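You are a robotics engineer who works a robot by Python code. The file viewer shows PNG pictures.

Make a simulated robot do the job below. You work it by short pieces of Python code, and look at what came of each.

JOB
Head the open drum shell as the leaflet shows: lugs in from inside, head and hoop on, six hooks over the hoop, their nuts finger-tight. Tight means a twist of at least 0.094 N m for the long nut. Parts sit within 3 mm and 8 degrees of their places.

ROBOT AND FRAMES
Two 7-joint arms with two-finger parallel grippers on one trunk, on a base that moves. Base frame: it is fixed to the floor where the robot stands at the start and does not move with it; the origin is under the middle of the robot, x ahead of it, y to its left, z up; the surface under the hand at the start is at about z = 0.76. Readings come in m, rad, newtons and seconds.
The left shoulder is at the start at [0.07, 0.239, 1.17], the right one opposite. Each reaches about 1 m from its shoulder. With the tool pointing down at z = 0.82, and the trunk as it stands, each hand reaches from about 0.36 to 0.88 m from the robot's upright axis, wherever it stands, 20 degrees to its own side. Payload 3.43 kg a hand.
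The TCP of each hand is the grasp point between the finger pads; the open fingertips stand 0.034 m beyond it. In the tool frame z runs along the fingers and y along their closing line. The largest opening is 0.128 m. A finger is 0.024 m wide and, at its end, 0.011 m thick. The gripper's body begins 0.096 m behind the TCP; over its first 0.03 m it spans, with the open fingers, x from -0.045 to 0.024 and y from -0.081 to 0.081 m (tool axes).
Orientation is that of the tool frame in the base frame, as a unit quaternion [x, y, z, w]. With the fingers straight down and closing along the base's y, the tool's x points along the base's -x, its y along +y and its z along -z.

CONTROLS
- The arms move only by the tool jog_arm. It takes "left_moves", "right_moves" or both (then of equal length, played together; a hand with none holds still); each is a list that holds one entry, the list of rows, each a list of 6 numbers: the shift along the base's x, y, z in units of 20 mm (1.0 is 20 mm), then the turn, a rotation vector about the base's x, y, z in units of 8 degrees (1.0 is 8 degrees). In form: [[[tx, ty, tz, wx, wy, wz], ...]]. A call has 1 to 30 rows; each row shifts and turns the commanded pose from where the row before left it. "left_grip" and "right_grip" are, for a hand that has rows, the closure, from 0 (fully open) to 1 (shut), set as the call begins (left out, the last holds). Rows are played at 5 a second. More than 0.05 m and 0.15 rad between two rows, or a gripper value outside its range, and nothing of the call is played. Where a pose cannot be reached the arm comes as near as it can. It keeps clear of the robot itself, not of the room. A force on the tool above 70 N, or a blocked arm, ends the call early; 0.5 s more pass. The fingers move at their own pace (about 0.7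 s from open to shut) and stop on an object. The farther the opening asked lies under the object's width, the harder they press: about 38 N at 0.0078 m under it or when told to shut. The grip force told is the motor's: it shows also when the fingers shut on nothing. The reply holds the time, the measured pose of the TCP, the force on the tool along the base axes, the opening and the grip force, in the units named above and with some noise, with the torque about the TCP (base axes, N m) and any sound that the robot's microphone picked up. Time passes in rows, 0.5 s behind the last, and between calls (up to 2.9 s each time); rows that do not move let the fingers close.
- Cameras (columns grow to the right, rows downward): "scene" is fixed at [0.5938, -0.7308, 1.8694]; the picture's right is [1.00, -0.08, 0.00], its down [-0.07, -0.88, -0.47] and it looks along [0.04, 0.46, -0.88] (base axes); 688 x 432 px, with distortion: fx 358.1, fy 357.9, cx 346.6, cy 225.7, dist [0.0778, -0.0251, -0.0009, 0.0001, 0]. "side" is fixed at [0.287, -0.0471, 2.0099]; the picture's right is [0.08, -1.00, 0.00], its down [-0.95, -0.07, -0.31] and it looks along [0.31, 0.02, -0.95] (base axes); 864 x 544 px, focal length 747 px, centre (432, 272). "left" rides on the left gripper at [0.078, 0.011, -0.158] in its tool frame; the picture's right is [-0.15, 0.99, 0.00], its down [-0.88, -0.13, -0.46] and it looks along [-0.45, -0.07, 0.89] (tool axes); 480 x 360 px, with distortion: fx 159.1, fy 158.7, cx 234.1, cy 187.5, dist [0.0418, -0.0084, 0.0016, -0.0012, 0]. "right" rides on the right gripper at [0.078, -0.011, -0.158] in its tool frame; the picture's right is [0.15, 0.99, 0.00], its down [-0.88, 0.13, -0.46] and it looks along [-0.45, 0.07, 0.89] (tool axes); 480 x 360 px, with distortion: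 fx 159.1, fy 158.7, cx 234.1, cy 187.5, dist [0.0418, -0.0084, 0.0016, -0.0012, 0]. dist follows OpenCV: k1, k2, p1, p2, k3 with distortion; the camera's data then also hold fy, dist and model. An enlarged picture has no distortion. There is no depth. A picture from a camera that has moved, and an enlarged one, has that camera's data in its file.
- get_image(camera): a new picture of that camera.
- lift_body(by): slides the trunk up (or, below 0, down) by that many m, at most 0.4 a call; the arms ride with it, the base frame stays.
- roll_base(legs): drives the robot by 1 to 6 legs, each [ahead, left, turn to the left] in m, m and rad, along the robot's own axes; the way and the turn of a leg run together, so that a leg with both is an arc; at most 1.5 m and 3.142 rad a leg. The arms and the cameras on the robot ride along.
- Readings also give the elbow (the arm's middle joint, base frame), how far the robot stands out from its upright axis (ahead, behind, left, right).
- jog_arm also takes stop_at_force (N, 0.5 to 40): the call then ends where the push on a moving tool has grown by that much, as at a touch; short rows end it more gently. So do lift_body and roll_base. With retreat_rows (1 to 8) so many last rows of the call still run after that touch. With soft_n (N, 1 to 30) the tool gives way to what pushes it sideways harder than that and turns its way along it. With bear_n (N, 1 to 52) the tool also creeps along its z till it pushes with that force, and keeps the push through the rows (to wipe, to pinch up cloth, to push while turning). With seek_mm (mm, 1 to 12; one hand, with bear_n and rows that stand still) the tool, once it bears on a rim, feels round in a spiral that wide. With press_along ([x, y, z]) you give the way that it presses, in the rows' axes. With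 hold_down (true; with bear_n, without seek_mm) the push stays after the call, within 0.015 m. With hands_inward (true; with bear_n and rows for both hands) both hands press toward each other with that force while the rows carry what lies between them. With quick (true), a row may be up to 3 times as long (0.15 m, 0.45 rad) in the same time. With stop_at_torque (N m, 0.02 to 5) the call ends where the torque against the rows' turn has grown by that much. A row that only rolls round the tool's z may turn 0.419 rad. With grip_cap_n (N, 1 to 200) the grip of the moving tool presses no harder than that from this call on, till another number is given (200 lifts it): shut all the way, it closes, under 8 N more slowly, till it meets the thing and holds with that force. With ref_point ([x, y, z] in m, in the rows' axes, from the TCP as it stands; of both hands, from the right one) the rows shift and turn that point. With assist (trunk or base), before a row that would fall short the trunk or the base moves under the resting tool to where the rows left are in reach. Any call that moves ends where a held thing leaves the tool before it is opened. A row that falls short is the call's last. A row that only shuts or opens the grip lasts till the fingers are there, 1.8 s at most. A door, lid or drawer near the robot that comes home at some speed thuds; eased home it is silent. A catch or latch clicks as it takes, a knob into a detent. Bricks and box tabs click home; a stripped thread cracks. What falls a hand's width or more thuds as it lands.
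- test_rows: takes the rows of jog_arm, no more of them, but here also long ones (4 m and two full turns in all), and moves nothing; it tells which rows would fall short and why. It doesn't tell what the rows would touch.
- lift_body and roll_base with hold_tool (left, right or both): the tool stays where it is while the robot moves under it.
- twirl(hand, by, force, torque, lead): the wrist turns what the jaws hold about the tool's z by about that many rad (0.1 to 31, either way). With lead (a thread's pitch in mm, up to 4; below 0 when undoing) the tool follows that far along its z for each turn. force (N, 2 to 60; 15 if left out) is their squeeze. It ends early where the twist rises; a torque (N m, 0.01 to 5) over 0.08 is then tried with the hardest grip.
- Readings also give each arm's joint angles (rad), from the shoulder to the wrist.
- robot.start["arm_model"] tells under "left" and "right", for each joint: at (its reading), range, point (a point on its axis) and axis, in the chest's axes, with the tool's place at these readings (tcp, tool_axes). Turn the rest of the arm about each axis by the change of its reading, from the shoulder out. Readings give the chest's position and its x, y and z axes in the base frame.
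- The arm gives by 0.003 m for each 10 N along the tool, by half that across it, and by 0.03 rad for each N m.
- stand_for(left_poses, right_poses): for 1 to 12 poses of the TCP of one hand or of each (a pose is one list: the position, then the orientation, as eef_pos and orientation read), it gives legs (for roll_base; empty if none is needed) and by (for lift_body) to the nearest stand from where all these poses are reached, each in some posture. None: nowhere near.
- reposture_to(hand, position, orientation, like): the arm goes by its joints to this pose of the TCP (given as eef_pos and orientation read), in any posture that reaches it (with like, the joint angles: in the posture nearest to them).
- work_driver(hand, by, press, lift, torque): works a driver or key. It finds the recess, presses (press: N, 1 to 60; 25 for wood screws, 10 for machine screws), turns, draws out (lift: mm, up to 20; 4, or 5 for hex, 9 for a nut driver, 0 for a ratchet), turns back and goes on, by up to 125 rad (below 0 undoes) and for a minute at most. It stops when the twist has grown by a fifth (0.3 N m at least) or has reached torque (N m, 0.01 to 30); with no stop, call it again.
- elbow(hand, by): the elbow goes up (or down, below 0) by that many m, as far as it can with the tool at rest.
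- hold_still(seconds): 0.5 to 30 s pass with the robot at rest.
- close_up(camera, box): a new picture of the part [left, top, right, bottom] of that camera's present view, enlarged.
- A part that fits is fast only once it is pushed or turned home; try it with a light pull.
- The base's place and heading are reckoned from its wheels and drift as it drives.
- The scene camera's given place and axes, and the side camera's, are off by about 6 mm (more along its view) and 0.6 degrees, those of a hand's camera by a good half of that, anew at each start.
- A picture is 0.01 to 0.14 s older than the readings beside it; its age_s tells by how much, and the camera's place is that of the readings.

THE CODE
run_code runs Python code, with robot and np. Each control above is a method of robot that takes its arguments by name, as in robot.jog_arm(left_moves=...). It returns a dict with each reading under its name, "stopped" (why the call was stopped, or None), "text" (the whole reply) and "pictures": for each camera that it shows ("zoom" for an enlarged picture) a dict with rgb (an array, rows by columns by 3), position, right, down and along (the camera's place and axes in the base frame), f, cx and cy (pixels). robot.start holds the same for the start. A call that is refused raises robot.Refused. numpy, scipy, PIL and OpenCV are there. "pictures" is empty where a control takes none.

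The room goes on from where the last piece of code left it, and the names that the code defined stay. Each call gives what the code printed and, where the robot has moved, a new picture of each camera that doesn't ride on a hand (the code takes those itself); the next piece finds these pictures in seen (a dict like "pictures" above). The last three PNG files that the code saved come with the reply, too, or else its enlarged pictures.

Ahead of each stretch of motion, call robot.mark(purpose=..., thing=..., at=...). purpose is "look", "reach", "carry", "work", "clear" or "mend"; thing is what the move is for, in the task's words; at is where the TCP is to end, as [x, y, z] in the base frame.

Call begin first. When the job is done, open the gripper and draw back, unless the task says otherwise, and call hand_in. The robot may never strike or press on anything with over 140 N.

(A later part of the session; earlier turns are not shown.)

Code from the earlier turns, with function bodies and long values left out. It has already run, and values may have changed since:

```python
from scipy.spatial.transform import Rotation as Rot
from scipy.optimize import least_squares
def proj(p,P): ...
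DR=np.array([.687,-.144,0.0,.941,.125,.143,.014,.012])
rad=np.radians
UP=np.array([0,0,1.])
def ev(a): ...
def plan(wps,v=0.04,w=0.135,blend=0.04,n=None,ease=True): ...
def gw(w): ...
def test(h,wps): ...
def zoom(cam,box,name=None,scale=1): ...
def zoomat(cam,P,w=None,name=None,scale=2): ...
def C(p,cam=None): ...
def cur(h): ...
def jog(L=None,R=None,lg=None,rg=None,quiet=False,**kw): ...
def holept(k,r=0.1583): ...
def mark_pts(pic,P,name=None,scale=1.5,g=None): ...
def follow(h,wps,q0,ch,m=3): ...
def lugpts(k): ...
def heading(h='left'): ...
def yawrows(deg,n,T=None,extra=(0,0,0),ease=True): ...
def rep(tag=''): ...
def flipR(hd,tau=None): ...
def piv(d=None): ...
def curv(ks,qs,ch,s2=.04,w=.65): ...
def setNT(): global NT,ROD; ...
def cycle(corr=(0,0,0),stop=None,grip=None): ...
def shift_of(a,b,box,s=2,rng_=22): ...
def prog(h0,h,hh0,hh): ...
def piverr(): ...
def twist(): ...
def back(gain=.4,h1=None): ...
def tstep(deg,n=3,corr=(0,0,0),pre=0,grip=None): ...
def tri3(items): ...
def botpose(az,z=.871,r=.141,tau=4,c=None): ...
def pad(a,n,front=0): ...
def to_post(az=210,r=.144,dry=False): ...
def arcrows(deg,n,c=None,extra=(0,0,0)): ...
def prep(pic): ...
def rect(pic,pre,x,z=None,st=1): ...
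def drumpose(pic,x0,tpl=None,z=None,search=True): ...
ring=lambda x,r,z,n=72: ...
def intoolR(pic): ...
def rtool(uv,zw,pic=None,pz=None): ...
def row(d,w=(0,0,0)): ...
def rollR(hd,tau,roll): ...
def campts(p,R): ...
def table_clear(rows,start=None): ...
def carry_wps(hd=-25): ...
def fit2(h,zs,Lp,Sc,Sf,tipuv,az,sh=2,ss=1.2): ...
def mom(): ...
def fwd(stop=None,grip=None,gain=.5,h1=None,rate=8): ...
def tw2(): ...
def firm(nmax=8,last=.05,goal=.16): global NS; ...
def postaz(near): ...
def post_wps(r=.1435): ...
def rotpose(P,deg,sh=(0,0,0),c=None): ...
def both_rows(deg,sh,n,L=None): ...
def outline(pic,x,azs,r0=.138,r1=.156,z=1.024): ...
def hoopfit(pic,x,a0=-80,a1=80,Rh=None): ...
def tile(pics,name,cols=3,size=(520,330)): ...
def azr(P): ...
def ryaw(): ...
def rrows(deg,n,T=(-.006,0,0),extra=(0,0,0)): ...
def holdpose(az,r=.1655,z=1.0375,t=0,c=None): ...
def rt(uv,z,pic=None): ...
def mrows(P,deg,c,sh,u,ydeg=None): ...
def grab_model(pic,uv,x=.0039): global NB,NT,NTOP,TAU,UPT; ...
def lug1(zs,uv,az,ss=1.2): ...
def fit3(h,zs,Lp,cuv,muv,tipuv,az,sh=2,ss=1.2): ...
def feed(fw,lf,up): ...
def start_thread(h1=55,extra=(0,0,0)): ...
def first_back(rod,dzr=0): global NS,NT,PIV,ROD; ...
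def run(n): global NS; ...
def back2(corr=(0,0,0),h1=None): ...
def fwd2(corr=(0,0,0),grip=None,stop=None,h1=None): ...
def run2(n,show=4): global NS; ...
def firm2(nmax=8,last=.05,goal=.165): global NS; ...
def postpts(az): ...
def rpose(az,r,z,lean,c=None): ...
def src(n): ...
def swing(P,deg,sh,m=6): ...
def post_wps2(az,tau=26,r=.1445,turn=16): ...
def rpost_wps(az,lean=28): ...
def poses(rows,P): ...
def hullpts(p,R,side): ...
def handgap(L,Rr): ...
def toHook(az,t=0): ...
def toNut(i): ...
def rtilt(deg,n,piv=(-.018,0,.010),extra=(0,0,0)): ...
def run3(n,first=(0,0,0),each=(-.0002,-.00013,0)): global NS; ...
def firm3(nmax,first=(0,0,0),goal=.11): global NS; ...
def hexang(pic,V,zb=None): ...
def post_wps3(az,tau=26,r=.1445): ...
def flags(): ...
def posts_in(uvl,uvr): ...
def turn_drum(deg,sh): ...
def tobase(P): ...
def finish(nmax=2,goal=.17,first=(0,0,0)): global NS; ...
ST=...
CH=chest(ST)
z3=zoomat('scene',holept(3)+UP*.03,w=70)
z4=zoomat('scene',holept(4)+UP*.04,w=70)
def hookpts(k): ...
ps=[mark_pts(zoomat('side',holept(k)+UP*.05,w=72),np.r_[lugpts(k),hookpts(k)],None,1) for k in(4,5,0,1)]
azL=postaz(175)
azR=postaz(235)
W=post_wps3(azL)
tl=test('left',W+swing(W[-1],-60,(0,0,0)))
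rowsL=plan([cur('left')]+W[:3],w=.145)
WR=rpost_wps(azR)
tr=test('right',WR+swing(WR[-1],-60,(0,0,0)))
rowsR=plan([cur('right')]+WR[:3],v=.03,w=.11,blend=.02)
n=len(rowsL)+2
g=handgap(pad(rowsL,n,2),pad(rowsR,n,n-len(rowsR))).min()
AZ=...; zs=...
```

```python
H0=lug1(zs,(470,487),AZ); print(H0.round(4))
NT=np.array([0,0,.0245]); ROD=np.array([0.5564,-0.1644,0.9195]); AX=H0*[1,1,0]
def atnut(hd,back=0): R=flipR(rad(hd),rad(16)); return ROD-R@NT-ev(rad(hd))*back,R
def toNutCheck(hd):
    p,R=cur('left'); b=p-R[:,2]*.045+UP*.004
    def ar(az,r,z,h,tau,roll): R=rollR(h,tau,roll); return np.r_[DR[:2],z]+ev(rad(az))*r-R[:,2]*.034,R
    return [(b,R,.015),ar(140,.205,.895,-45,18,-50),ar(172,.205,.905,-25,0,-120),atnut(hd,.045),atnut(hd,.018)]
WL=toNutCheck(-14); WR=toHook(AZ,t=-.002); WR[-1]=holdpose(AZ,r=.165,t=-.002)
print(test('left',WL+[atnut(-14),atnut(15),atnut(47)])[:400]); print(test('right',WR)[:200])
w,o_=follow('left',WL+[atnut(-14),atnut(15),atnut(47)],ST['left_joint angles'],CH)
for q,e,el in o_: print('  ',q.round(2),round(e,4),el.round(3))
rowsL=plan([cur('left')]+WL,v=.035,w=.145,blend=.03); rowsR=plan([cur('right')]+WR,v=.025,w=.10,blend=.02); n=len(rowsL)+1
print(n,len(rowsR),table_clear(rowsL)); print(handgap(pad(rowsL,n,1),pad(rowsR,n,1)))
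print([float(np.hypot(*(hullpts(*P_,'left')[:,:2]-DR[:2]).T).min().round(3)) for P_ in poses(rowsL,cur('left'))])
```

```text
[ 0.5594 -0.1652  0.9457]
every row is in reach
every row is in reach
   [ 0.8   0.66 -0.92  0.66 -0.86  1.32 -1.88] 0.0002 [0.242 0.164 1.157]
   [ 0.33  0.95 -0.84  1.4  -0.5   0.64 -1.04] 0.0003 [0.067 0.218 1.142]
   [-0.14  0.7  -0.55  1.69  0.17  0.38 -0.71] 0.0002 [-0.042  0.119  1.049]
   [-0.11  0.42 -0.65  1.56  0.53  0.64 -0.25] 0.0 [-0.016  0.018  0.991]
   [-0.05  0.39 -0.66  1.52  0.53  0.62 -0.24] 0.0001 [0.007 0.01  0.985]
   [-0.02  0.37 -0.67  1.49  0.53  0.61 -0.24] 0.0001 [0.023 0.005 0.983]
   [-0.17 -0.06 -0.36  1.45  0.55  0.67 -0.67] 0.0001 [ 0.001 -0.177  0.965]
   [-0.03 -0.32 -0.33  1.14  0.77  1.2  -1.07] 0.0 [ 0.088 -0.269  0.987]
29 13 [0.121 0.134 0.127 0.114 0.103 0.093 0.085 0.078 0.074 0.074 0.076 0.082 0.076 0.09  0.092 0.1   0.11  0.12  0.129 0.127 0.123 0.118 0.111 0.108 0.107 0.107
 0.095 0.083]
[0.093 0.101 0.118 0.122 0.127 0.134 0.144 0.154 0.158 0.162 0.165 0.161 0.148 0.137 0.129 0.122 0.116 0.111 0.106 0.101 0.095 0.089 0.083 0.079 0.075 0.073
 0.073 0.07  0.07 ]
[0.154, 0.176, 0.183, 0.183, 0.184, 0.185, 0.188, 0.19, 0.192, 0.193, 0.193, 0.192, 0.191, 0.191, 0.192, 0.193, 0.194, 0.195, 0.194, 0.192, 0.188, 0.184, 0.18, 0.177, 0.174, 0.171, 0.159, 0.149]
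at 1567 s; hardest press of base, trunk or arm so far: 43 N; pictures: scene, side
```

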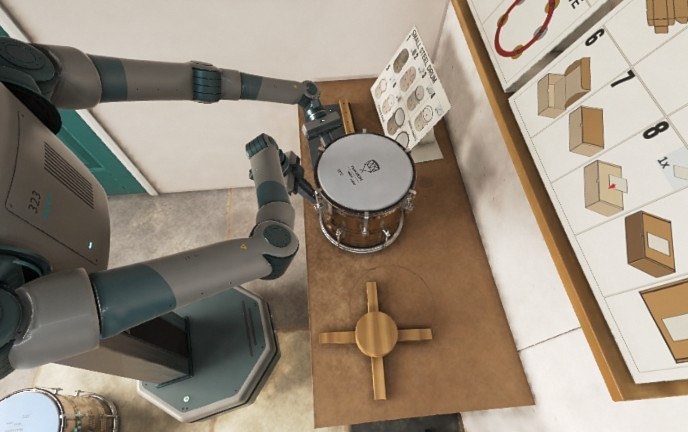

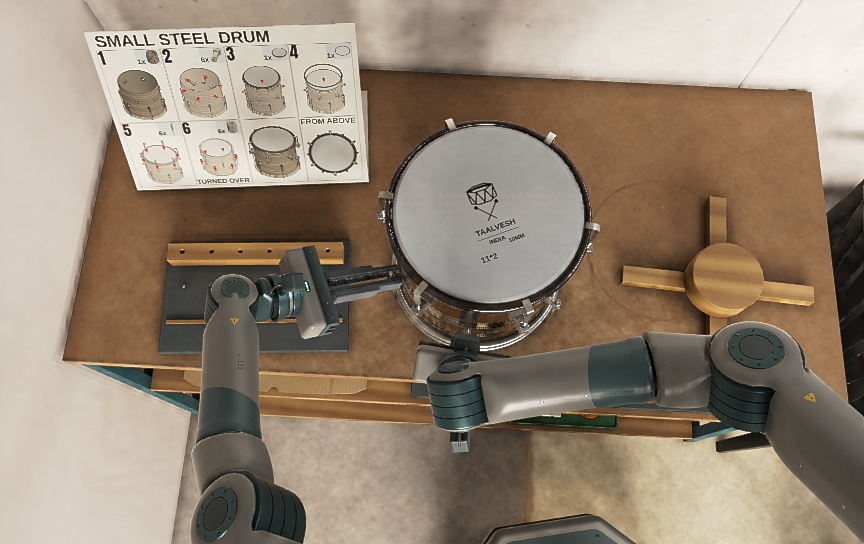

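```python
robot.mark(purpose='reach',thing='hook and nut',at=atnut(-14)[0].tolist())
jog(pad(rowsL,n,1),pad(rowsR,n,1),lg=gw(.0195),rg=gw(.028),quiet=True); print(flags())
for h,T in(('left',WL[-1]),('right',WR[-1])): p,R=cur(h); print(h,(p-T[0]).round(4),np.degrees(Rot.from_matrix(R@T[1].T).as_rotvec()).round(1),ST[h+'_ft_force'],ST[h+'_joint angles'])
zr=zoom('right',[190,140,290,215],'a.png',2); zl=zoom('left',[205,155,265,200],'b.png',2); zs=zoomat('side',AX+UP*.95,w=72,name='c.png',scale=1.2)
```

```text
(None, [])
left [ 0.0001 -0.0013  0.0021] [ 0.1 -0.3  0.7] [-0.1, -0.7, -0.3] [-0.063, 0.379, -0.654, 1.532, 0.538, 0.621, -0.271]
right [-0.0001 -0.0004  0.0005] [ 0.   0.4 -0.4] [0.4, -0.8, -0.3] [1.274, 0.07, -1.475, 1.518, -1.868, 1.623, -1.909]
at 1575 s; hardest press of base, trunk or arm so far: 43 N; pictures: scene, side, a.png, b.png, c.png
```

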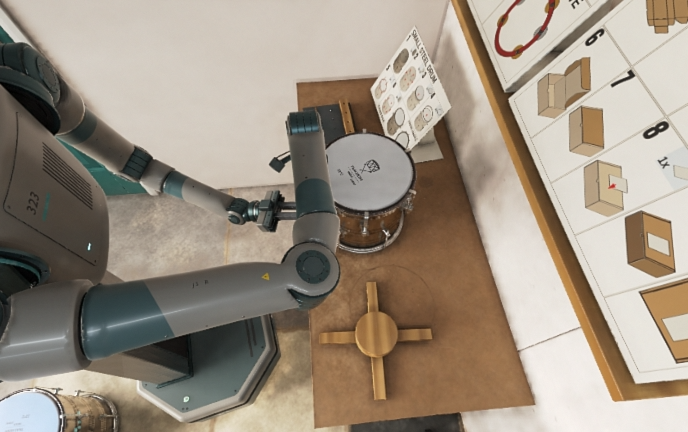

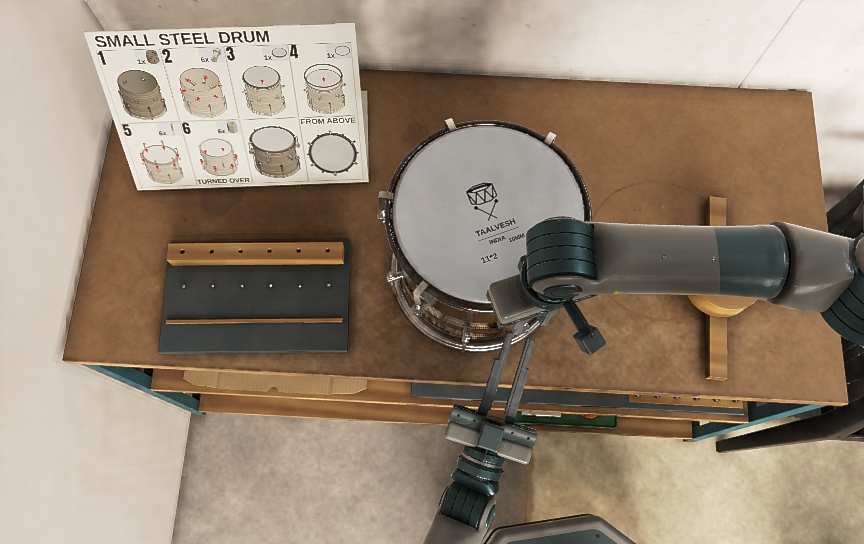

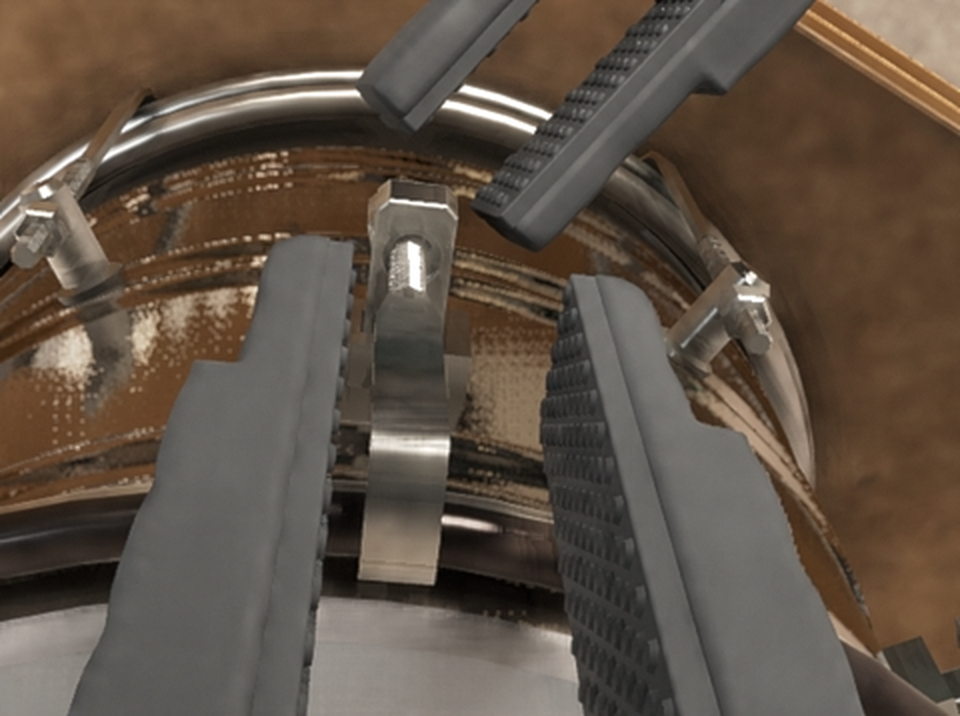

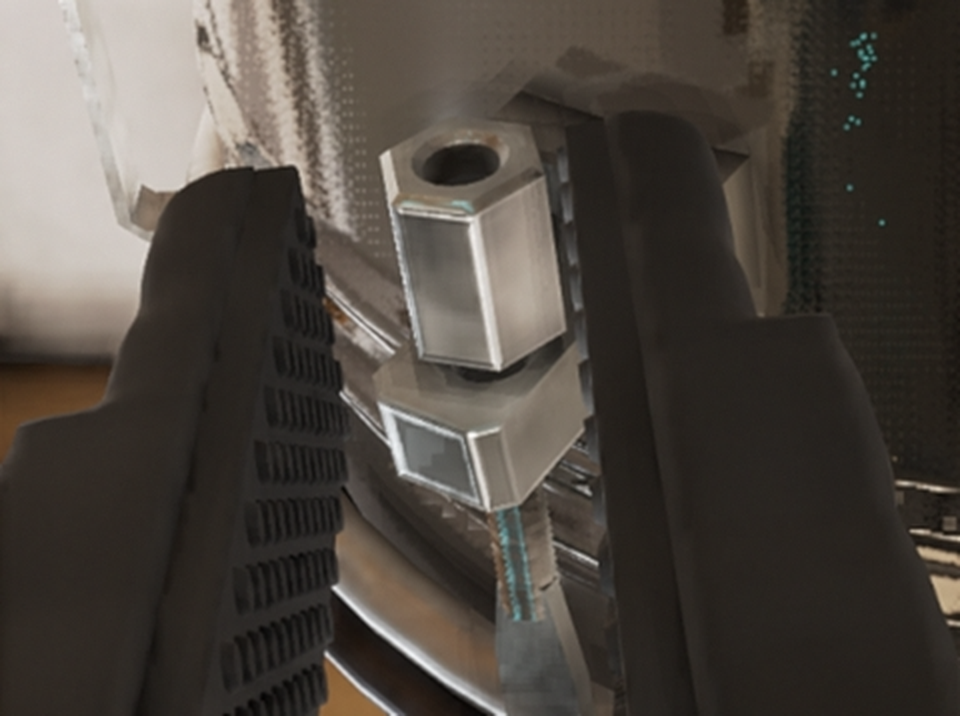

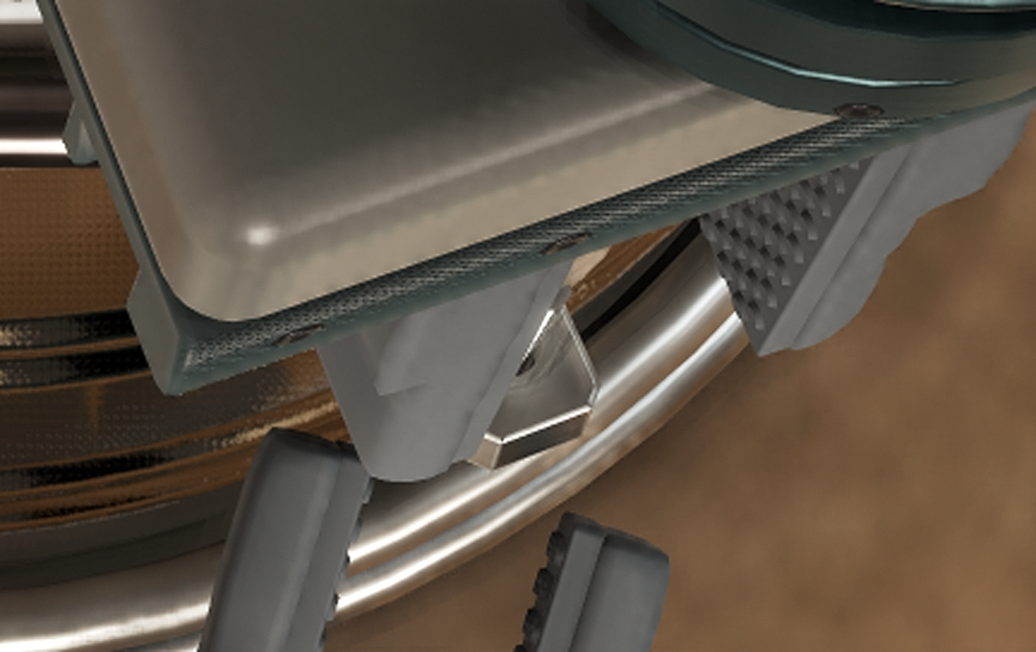

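```python
ang,c=hexang(zl,[(382,155),(437,122),(528,126),(542,168),(472,212),(398,203)],zb=0.9188)
print(c.round(4),(c-ROD).round(4))
for n_,uv,z in(('hole',(408,262),.9457),('claw in',(397,582),1.029),('claw bend',(410,440),1.027),('strap',(410,345),.99)): print(n_,rt(uv,z,zr))
p,R=cur('left'); w=ST['left_gripper_width']
f=lambda x:(proj(C(zs),np.array([x+R@[-.0117,s*(w/2+.0005),.034] for s in(1,-1)]))*1.2-np.array([(362,452),(566,514)])).ravel()/10
s=least_squares(lambda d:f(p+[d[0],d[1],-.0028]),[0,0],x_scale=1e-3); print(s.x.round(4),s.fun.round(2))
print(lug1(zs,(502,440),AZ).round(4))
```

```text
centre in tool [0.0077 0.0023 0.0406] radius 0.0069 vertex headings [np.float64(-81.6), np.float64(-21.6), np.float64(38.4)]
[ 0.5567 -0.1629  0.9188] [ 0.0003  0.0015 -0.0007]
hole [-10.7  -5.   92.3]
claw in [-24.2  -3.8   9. ]
claw bend [-4.7 -4.8 11. ]
strap [-7.5 -4.7 48. ]
[0.0021 0.0002] [ 0.46  0.07 -0.46 -0.06]
[ 0.5594 -0.1651  0.9457]
at 1575 s; hardest press of base, trunk or arm so far: 43 N; pictures: none, as the robot has not moved
```

```python
ROD=np.array([0.5562,-0.1640,0.9200])
Wn=[atnut(0,.016),atnut(13,.013),atnut(26,.008),atnut(37.5,0)]
t=test('left',Wn+[atnut(51)]); print(t[:300])
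rowsL=plan([cur('left')]+Wn,v=.035,w=.13,blend=.01); dr=cur('right')[1]@np.array([-.0005,-.0052,0.0005])
robot.mark(purpose='reach',thing='hook and nut',at=Wn[-1][0].tolist())
if 'short' not in t:
    jog(rowsL,pad([row(dr*.5),row(dr*.5)],len(rowsL)),quiet=True); HOLD=cur('right'); rep('in')
zr=zoom('right',[190,140,290,215],'a.png',2); zl=zoom('left',[205,160,265,205],'b.png',2); print(ST['left_joint angles'],ST['left_elbow'])
```

```text
every row is in reach
in hd 37.2 nut [ 1.6 -0.8 -1. ] FL [-0.7 -0.3 -0.6] Tz -0.034 w 0.0198 | R [0. 0. 0.] [-0.3, -0.2, -0.1] 0.01  []
[-0.045, -0.136, -0.539, 1.278, 0.963, 1.129, -1.122] [0.0601, -0.2046, 0.967]
at 1579 s; hardest press of base, trunk or arm so far: 43 N; pictures: scene, side, a.png, b.png
```

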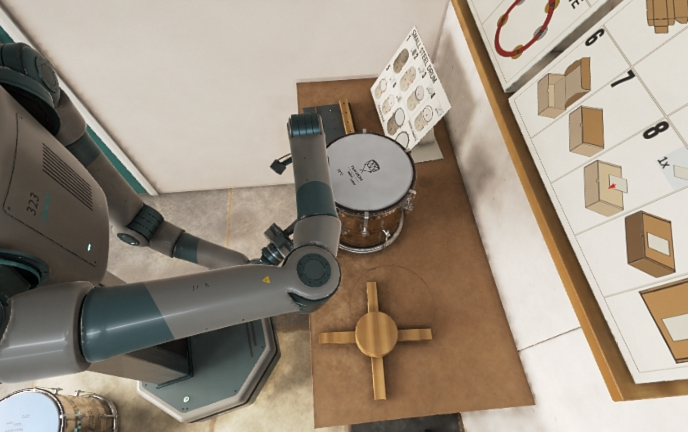

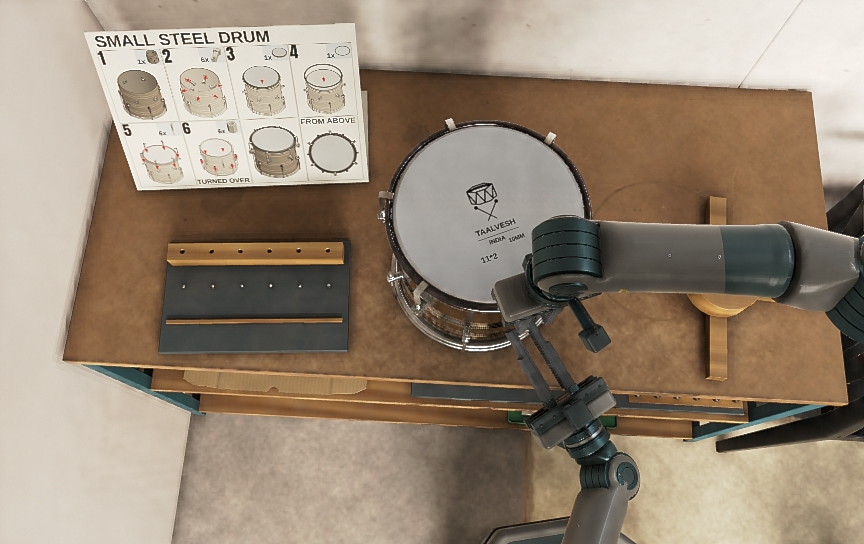

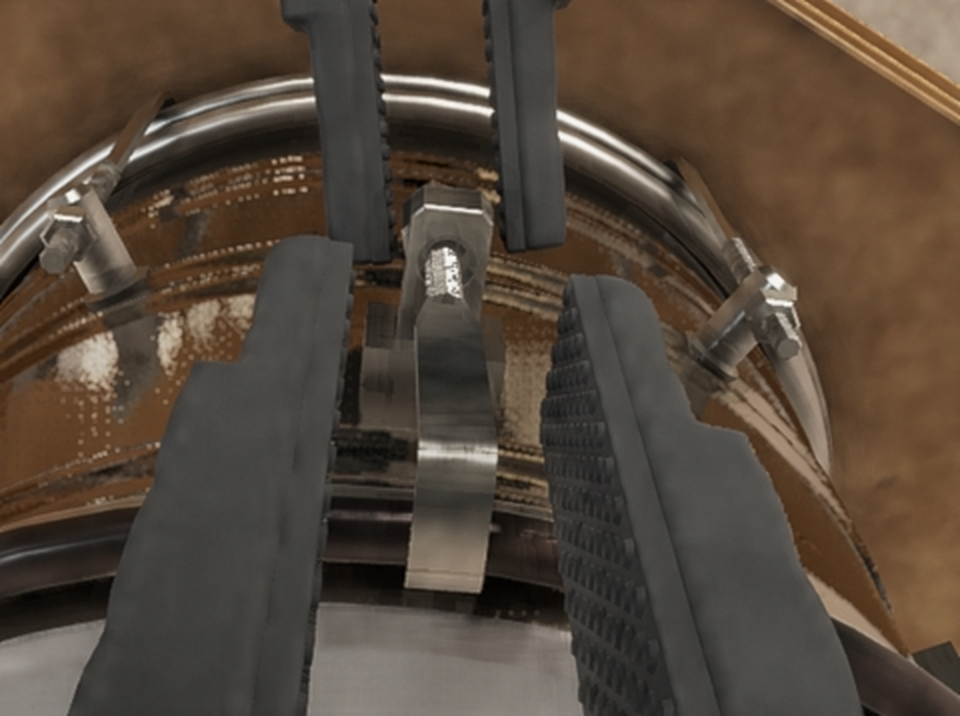

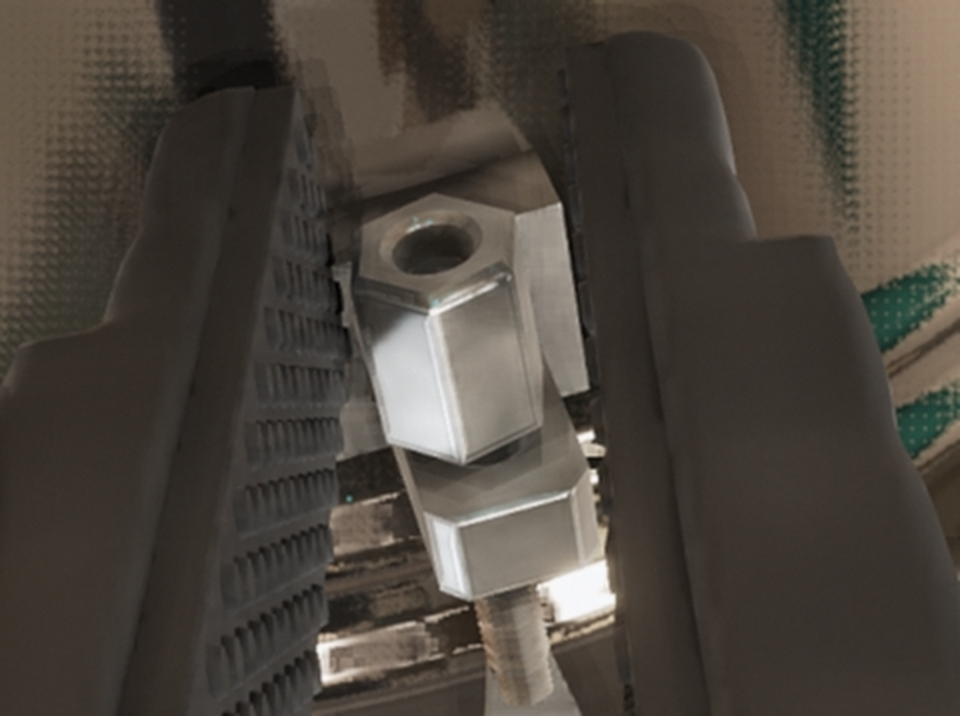

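```python
ang,c=hexang(zl,[(437,192),(515,210),(513,270),(432,307),(357,280),(362,226)])
h1=ang+60*round((43-ang)/60); p,R=cur('left'); e=c-(p+R@NT); e[2]=0; print(h1,e.round(4))
e=R[:,1]*(-.0012)
r1=yawrows(h1-.5-heading(),2,extra=e,ease=False)
t=test('left',[atnut(h1),atnut(h1+10)]); print(t[:400])
if 'short' not in t:
    robot.mark(purpose='work',thing='nut',at=(p+e).tolist())
    jog(np.r_[r1,np.zeros((1,6))],np.zeros((3,6)),rg=1,quiet=True); rep('square'); print(ST['right_gripper_width'])
    t=tstep(9,n=2,pre=2,grip=1)
zr=zoom('right',[190,140,290,215],'a.png',2); zl=zoom('left',[205,160,265,205],'b.png',2); print(ST['left_joint angles'],ST['left_elbow'],flags())
```

```text
centre in tool [ 0.0013 -0.0005  0.0219] radius 0.007 vertex headings [np.float64(-78.2), np.float64(-18.2), np.float64(41.8)]
41.827887508689805 [-0.0014 -0.0017  0.    ]
every row is in reach
square hd 41.7 nut [ 1.4 -1.6 -2. ] FL [-0.6 -0.2 -0.7] Tz -0.016 w 0.0198 | R [0.8 0.3 0.1] [-1.3, 2.1, -0.8] 0.05  []
0.0092
hd 46.8 twist L 0.109 R 0.010 F [-2.71 -1.72 -0.59] [-0.95, 2.78, 0.58] w 0.0124 37.5 stopped in row 6 (left hand): the torque grew by the amount asked; the commanded pose is now the measured one []
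[0.129, -0.089, -0.822, 1.141, 1.29, 1.499, -1.26] [0.1216, -0.1774, 0.9714] ('stopped in row 6 (left hand): the torque grew by the amount asked; the commanded pose is now the measured one', [])
at 1582 s; hardest press of base, trunk or arm so far: 43 N; pictures: scene, side, a.png, b.png
```

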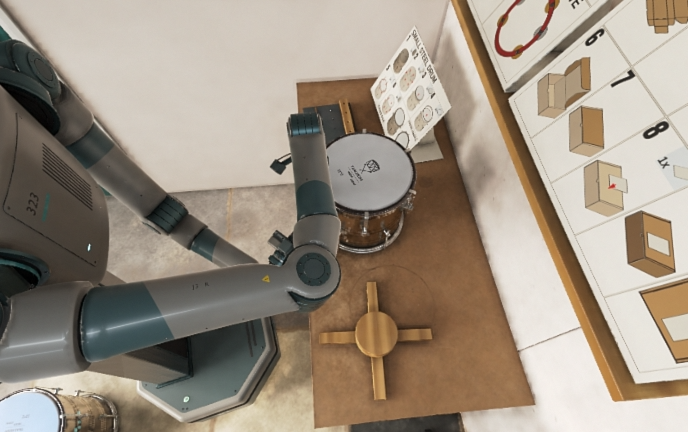

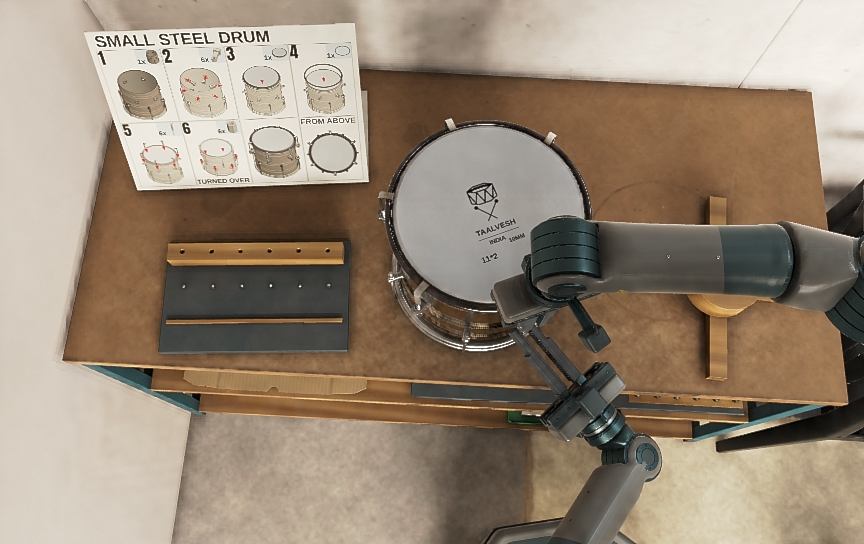

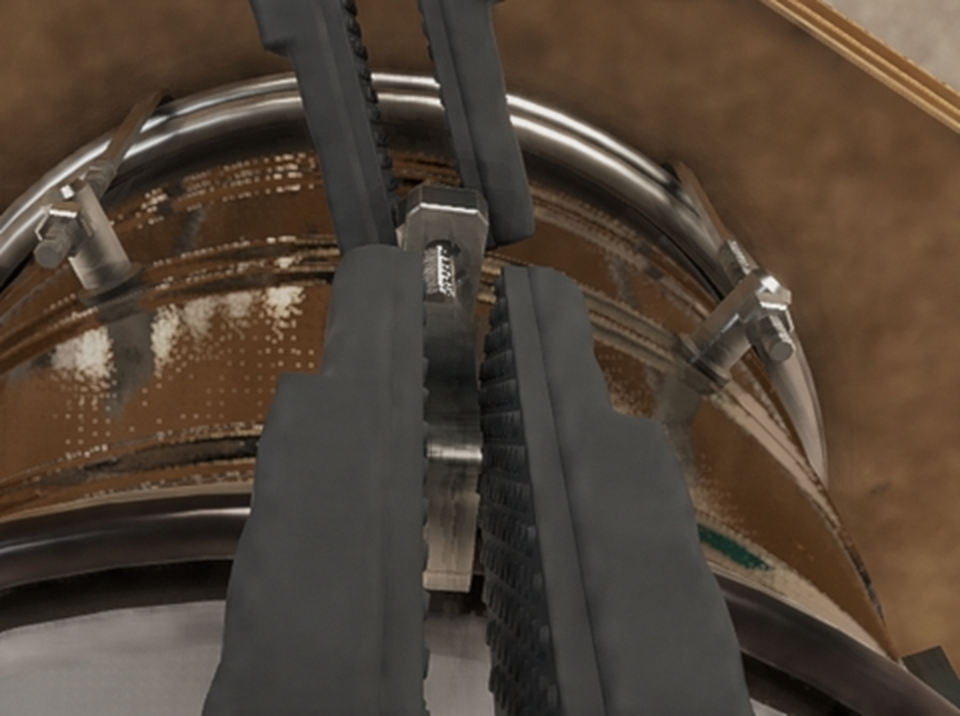

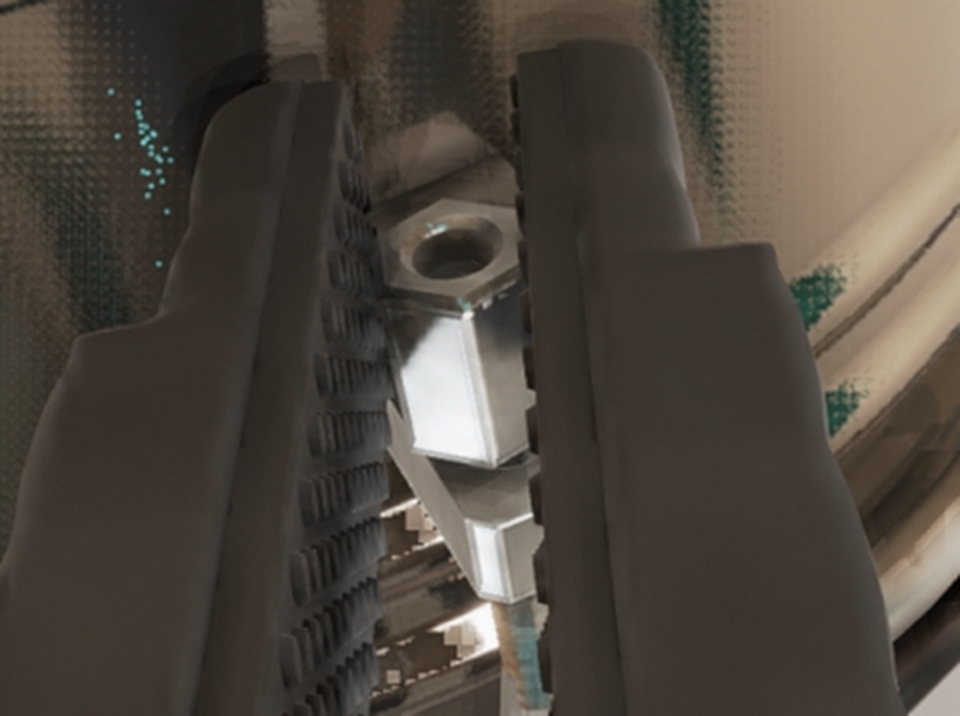

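```python
NT=np.array([0,0,.023])
rows=yawrows(7,2,extra=(-.0008,-.0005,0),ease=False); t=robot.test_rows(left_moves=[rows.tolist()])['text']; print(t[:300])
if 'short' not in t:
    robot.mark(purpose='work',thing='nut',at=cur('left')[0].tolist())
    t=tstep(7,n=3,corr=(-.0008,-.0005,0),grip=1)
zr=zoom('right',[190,140,290,215],'a.png',2); zl=zoom('left',[205,160,265,205],'b.png',2); print(ST['left_joint angles'],ST['left_elbow'],flags())
```

```text
every row is in reach
hd 53.6 twist L 0.321 R 0.300 F [2.37 2.55 0.57] [-0.57, -1.88, 0.44] w 0.0129 38.3  []
[0.216, -0.117, -0.913, 1.037, 1.412, 1.677, -1.278] [0.1585, -0.1845, 0.9819] (None, [])
at 1585 s; hardest press of base, trunk or arm so far: 43 N; pictures: scene, side, a.png, b.png
```

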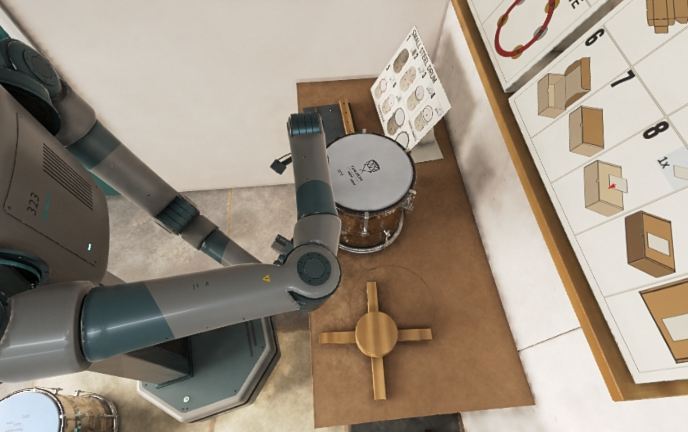

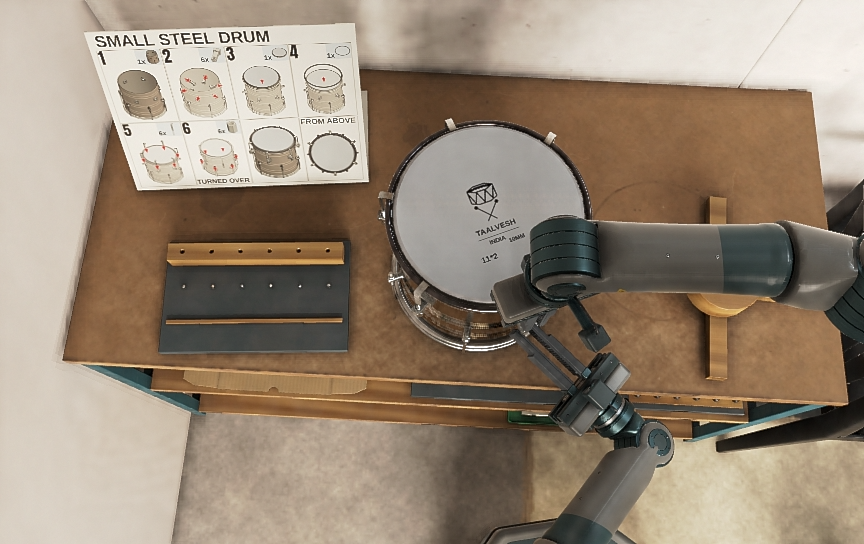

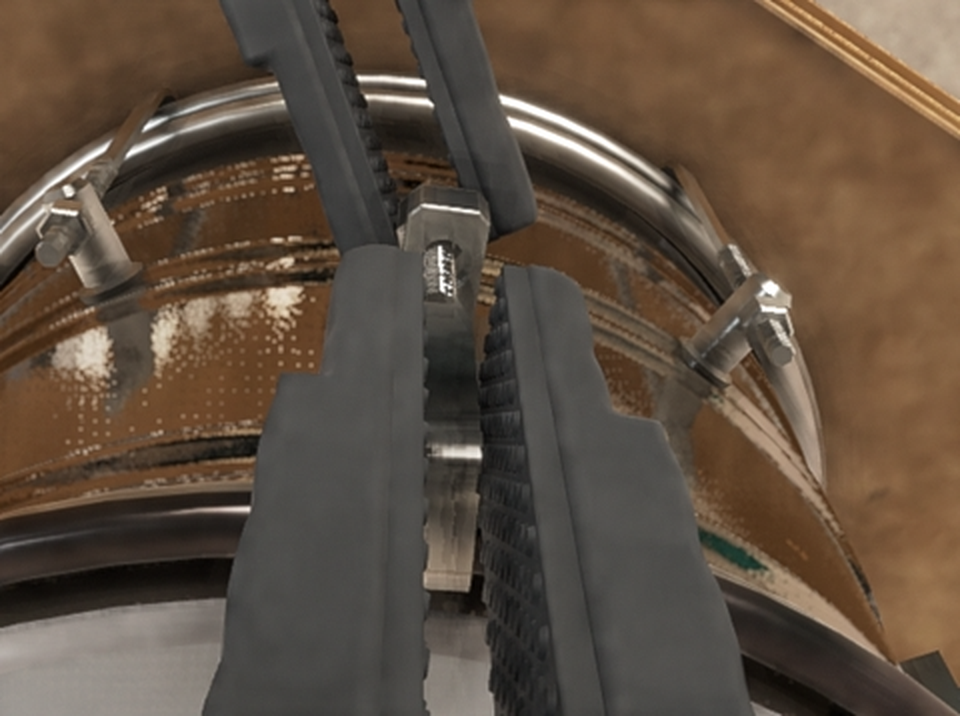

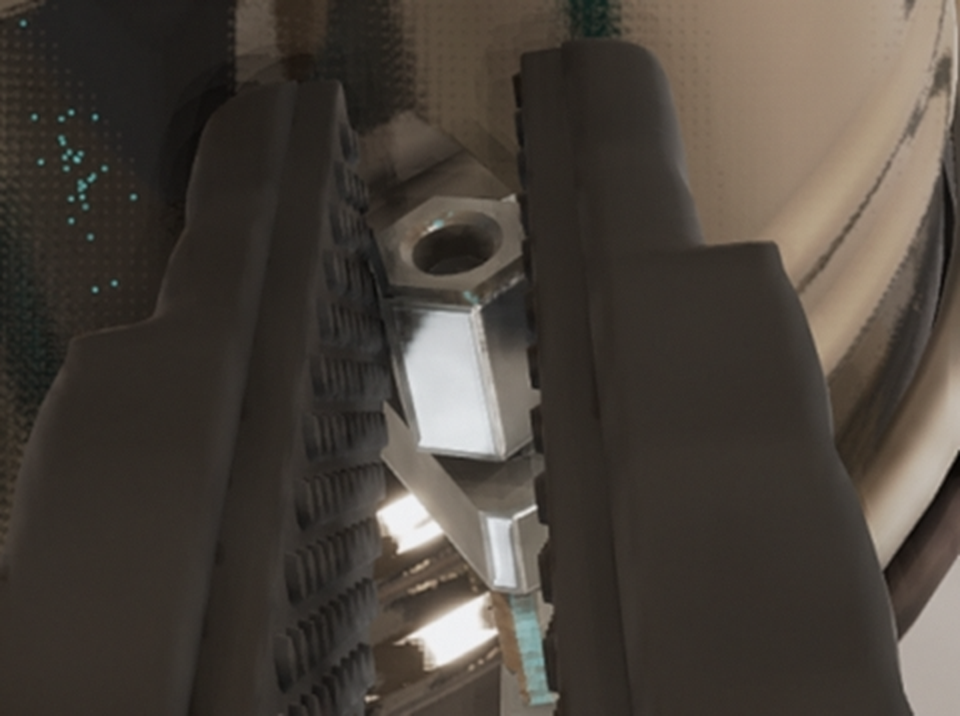

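```python
DR[:3]=[0.7025,-0.0990,DR[2]]
azL=postaz(175); azR=postaz(235); print(azL,azR)
def post_wps4(az,sgn,turn=16):
    p,R=cur('left'); h=heading(); P=botpose(az,z=.876,r=.1445,tau=26); Pp=botpose(az,z=.878,r=.178,tau=26)
    Q=Rot.from_rotvec(-UP*rad(turn)).as_matrix(); N=p+R@NT; b=N+Q@(p-N)-ev(rad(h-turn))*.033-UP*.003
    return [(b,Q@R,.01),((b+Pp[0])/2-ev(rad((h-turn+az-180)/2))*.012+UP*.004,rollR((h-turn+az-180)/2,5,90*sgn)),Pp,P]
for sgn in(-1,1):
    W=post_wps4(azL,sgn); S=swing(W[-1],-63,(-.006,-.008,0)); print(sgn,test('left',W+S)[:300])
    w,o_=follow('left',W+S,ST['left_joint angles'],CH)
    for q,e,el in o_[:4]+o_[5::2]: print('  ',q.round(2),round(e,4),el.round(3))
    rowsL=plan([cur('left')]+W[:3],w=.145); print(len(rowsL),table_clear(rowsL).min())
```

```text
173.91051817525005 233.91051817525005
-1 left hand would fall short: row 3, 4, 5, 6, 7, 8, 9, 10 (row 3: joint 3, 7 at its end (1 is at the shoulder); short by 0.037 m and 0.995 rad; another posture of the arm reaches the last pose; with assist the robot looks for a place from which the rows are in reach)
   [ 0.12  0.05 -1.03  1.28  1.4   1.51 -1.27] 0.0 [ 0.102 -0.123  0.967]
   [ 0.36  0.54 -1.48  1.82  2.04  1.42 -2.92] 0.0 [0.125 0.083 1.031]
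   [-0.2   0.41 -0.33  2.    0.11 -0.56 -2.91] 0.0 [-0.047  0.012  0.995]
   [-0.11  0.38 -0.35  1.94  0.12 -0.58 -2.92] 0.0002 [-0.014  0.008  0.988]
   [ 0.34  0.9  -0.97  1.73  0.61 -0.12 -2.92] 0.0001 [0.072 0.203 1.126]
   [ 1.13  0.87 -2.06  1.3   0.5   0.56 -2.5 ] 0.0 [0.223 0.225 1.251]
   [ 1.09  0.48 -2.22  0.38  0.31  1.35 -2.24] 0.0001 [0.324 0.114 1.193]
27 0.04
1 every row is in reach
   [ 0.12  0.05 -1.03  1.28  1.4   1.51 -1.27] 0.0 [ 0.102 -0.123  0.967]
   [-0.01  0.41 -0.95  1.82  1.85  1.01  0.05] 0.0 [0.016 0.014 0.988]
   [ 0.01  0.7  -0.76  2.    2.78  0.62  1.  ] 0.0001 [0.004 0.127 1.05 ]
   [ 0.14  0.7  -0.86  1.94  2.78  0.64  1.07] 0.0 [0.044 0.132 1.054]
   [ 0.47  0.95 -1.18  1.73  2.78  0.1   1.27] 0.0 [0.093 0.218 1.151]
   [ 0.73  0.9  -1.33  1.3   2.74 -0.54  1.27] 0.0 [0.158 0.218 1.178]
   [ 0.95  0.52 -1.38  0.38  2.66 -1.36  1.07] 0.0001 [0.305 0.116 1.17 ]
26 0.04
at 1585 s; hardest press of base, trunk or arm so far: 43 N; pictures: scene, side
```

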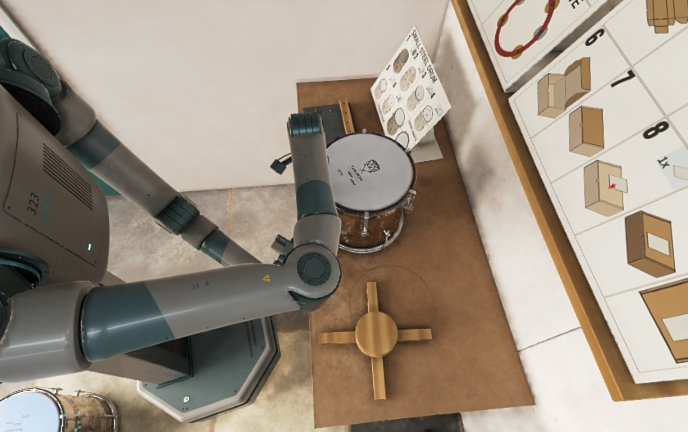

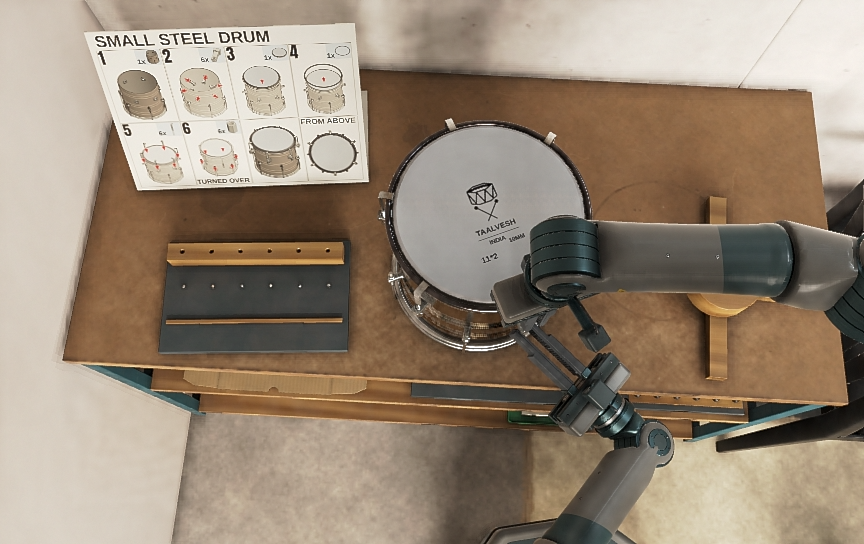

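```python
def fpost(az,r=.1445,z=.876,tau=26):
    R=flipR(rad(az-180),rad(-tau)); return np.r_[DR[:2],z]+ev(rad(az))*r-R[:,2]*.034,R
def post_wps5(az,turn=16):
    p,R=cur('left'); h=heading(); Pp=fpost(az,.178,.878)
    Q=Rot.from_rotvec(-UP*rad(turn)).as_matrix(); N=p+R@NT; b=N+Q@(p-N)-ev(rad(h-turn))*.033-UP*.003; hm=(h-turn+az-180)/2
    return [(b,Q@R,.01),((b+Pp[0])/2-ev(rad(hm))*.012+UP*.004,flipR(rad(hm),rad(-5))),Pp,fpost(az)]
W=post_wps5(azL); S=swing(W[-1],-63,(-.006,-.008,0)); print(test('left',W+S)[:300])
w,o_=follow('left',W+S,ST['left_joint angles'],CH)
for q,e,el in o_[:4]+o_[5::2]: print('  ',q.round(2),round(e,4),el.round(3))
rowsL=plan([cur('left')]+W[:3],w=.12,v=.03); print(len(rowsL),table_clear(rowsL)); print(table_clear(plan([W[-1]]+S),start=W[-1]))
WR=rpost_wps(azR); WR[2]=rpose(azR+.8,.178,.895,28); WR[3]=rpose(azR,.1525,.865,28); tr=test('right',WR+swing(WR[-1],-63,(-.006,-.008,0))); print(tr[:400])
rowsR=plan([cur('right')]+WR[:3],v=.03,w=.11,blend=.02); n=max(len(rowsL)+2,len(rowsR)+8); print(n,handgap(pad(rowsL,n,2),pad(rowsR,n,n-len(rowsR))))
print([float(np.hypot(*(hullpts(*P_,'left')[:,:2]-DR[:2]).T).min().round(3)) for P_ in poses(rowsL,cur('left'))])
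```

```text
every row is in reach
   [ 0.12  0.05 -1.03  1.28  1.4   1.51 -1.27] 0.0 [ 0.102 -0.123  0.967]
   [ 0.02  0.43 -0.99  1.83  1.87  1.06 -1.5 ] 0.0001 [0.025 0.023 0.991]
   [ 0.22  0.82 -1.07  2.    2.62  0.72 -1.8 ] 0.0 [0.05  0.171 1.088]
   [ 0.29  0.77 -1.08  1.94  2.67  0.71 -1.83] 0.0002 [0.077 0.162 1.082]
   [ 0.47  0.95 -1.18  1.73  2.77  0.11 -1.85] 0.0 [0.093 0.218 1.152]
   [ 0.72  0.9  -1.32  1.3   2.73 -0.54 -1.87] 0.0 [0.158 0.218 1.178]
   [ 0.95  0.52 -1.38  0.39  2.65 -1.36 -2.07] 0.0001 [0.304 0.117 1.17 ]
13 [0.038 0.056 0.078 0.1   0.12  0.133 0.146 0.158 0.167 0.175 0.174 0.173 0.172]
[0.156 0.153 0.14  0.109 0.092 0.085 0.085 0.085 0.085 0.085]
every row is in reach
18 [0.072 0.072 0.072 0.073 0.074 0.077 0.082 0.088 0.093 0.09  0.087 0.092 0.104 0.116 0.121 0.118 0.119 0.12 ]
[0.142, 0.154, 0.17, 0.175, 0.175, 0.176, 0.177, 0.176, 0.175, 0.174, 0.174, 0.174, 0.175]
at 1585 s; hardest press of base, trunk or arm so far: 43 N; pictures: scene, side
```

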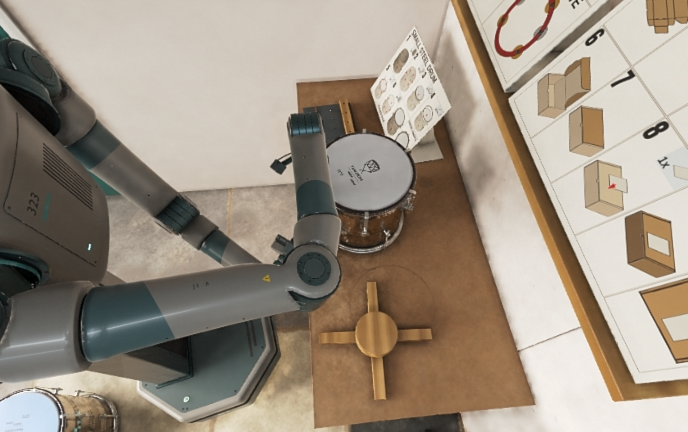

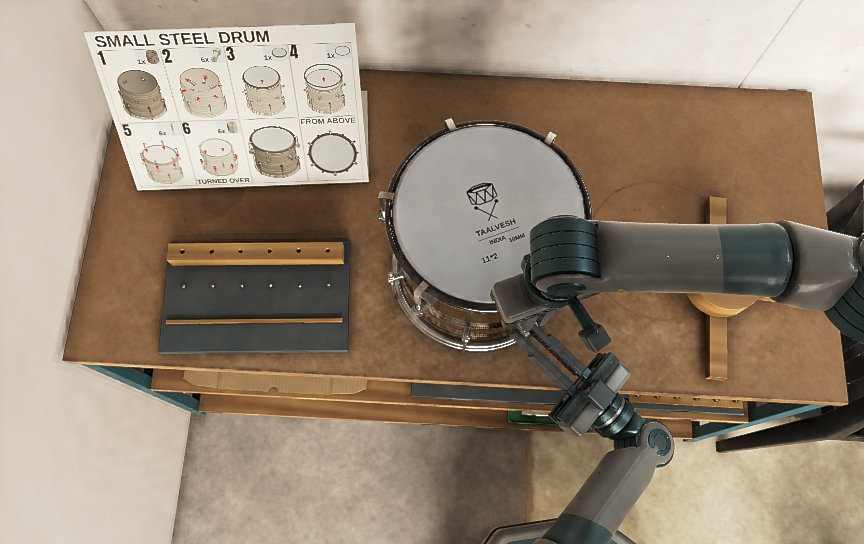

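```python
robot.mark(purpose='reach',thing='drum shell',at=W[2][0].tolist())
jog(pad(rowsL,n,2),pad(rowsR,n,n-len(rowsR)),lg=gw(.025),rg=gw(.03),quiet=True); print(flags())
for h,T in(('left',W[2]),('right',WR[2])): p,R=cur(h); print(h,(p-T[0]).round(4),np.degrees(Rot.from_matrix(R@T[1].T).as_rotvec()).round(1),ST[h+'_ft_force'],ST[h+'_joint angles'])
zl=zoom('left',[180,130,290,212],'a.png',2); zr=zoom('right',[190,125,300,207],'b.png',2)
zs=zoomat('side',holept(3)+UP*.03,w=72); mark_pts(zs,lugpts(3),'c.png',1.2);
```

```text
(None, [])
left [ 0.0016 -0.0034 -0.002 ] [ 0.3 -0.2  0.4] [0.3, -0.7, 0.6] [0.236, 0.817, -1.101, 2.014, 2.597, 0.756, -1.784]
right [-0.0028  0.0008 -0.0015] [ 0.1  0.1 -0.6] [-0.4, 0.7, -0.3] [1.107, 0.459, -1.679, 1.84, -2.436, 1.045, -2.281]
at 1590 s; hardest press of base, trunk or arm so far: 43 N; pictures: scene, side, a.png, b.png, c.png
```

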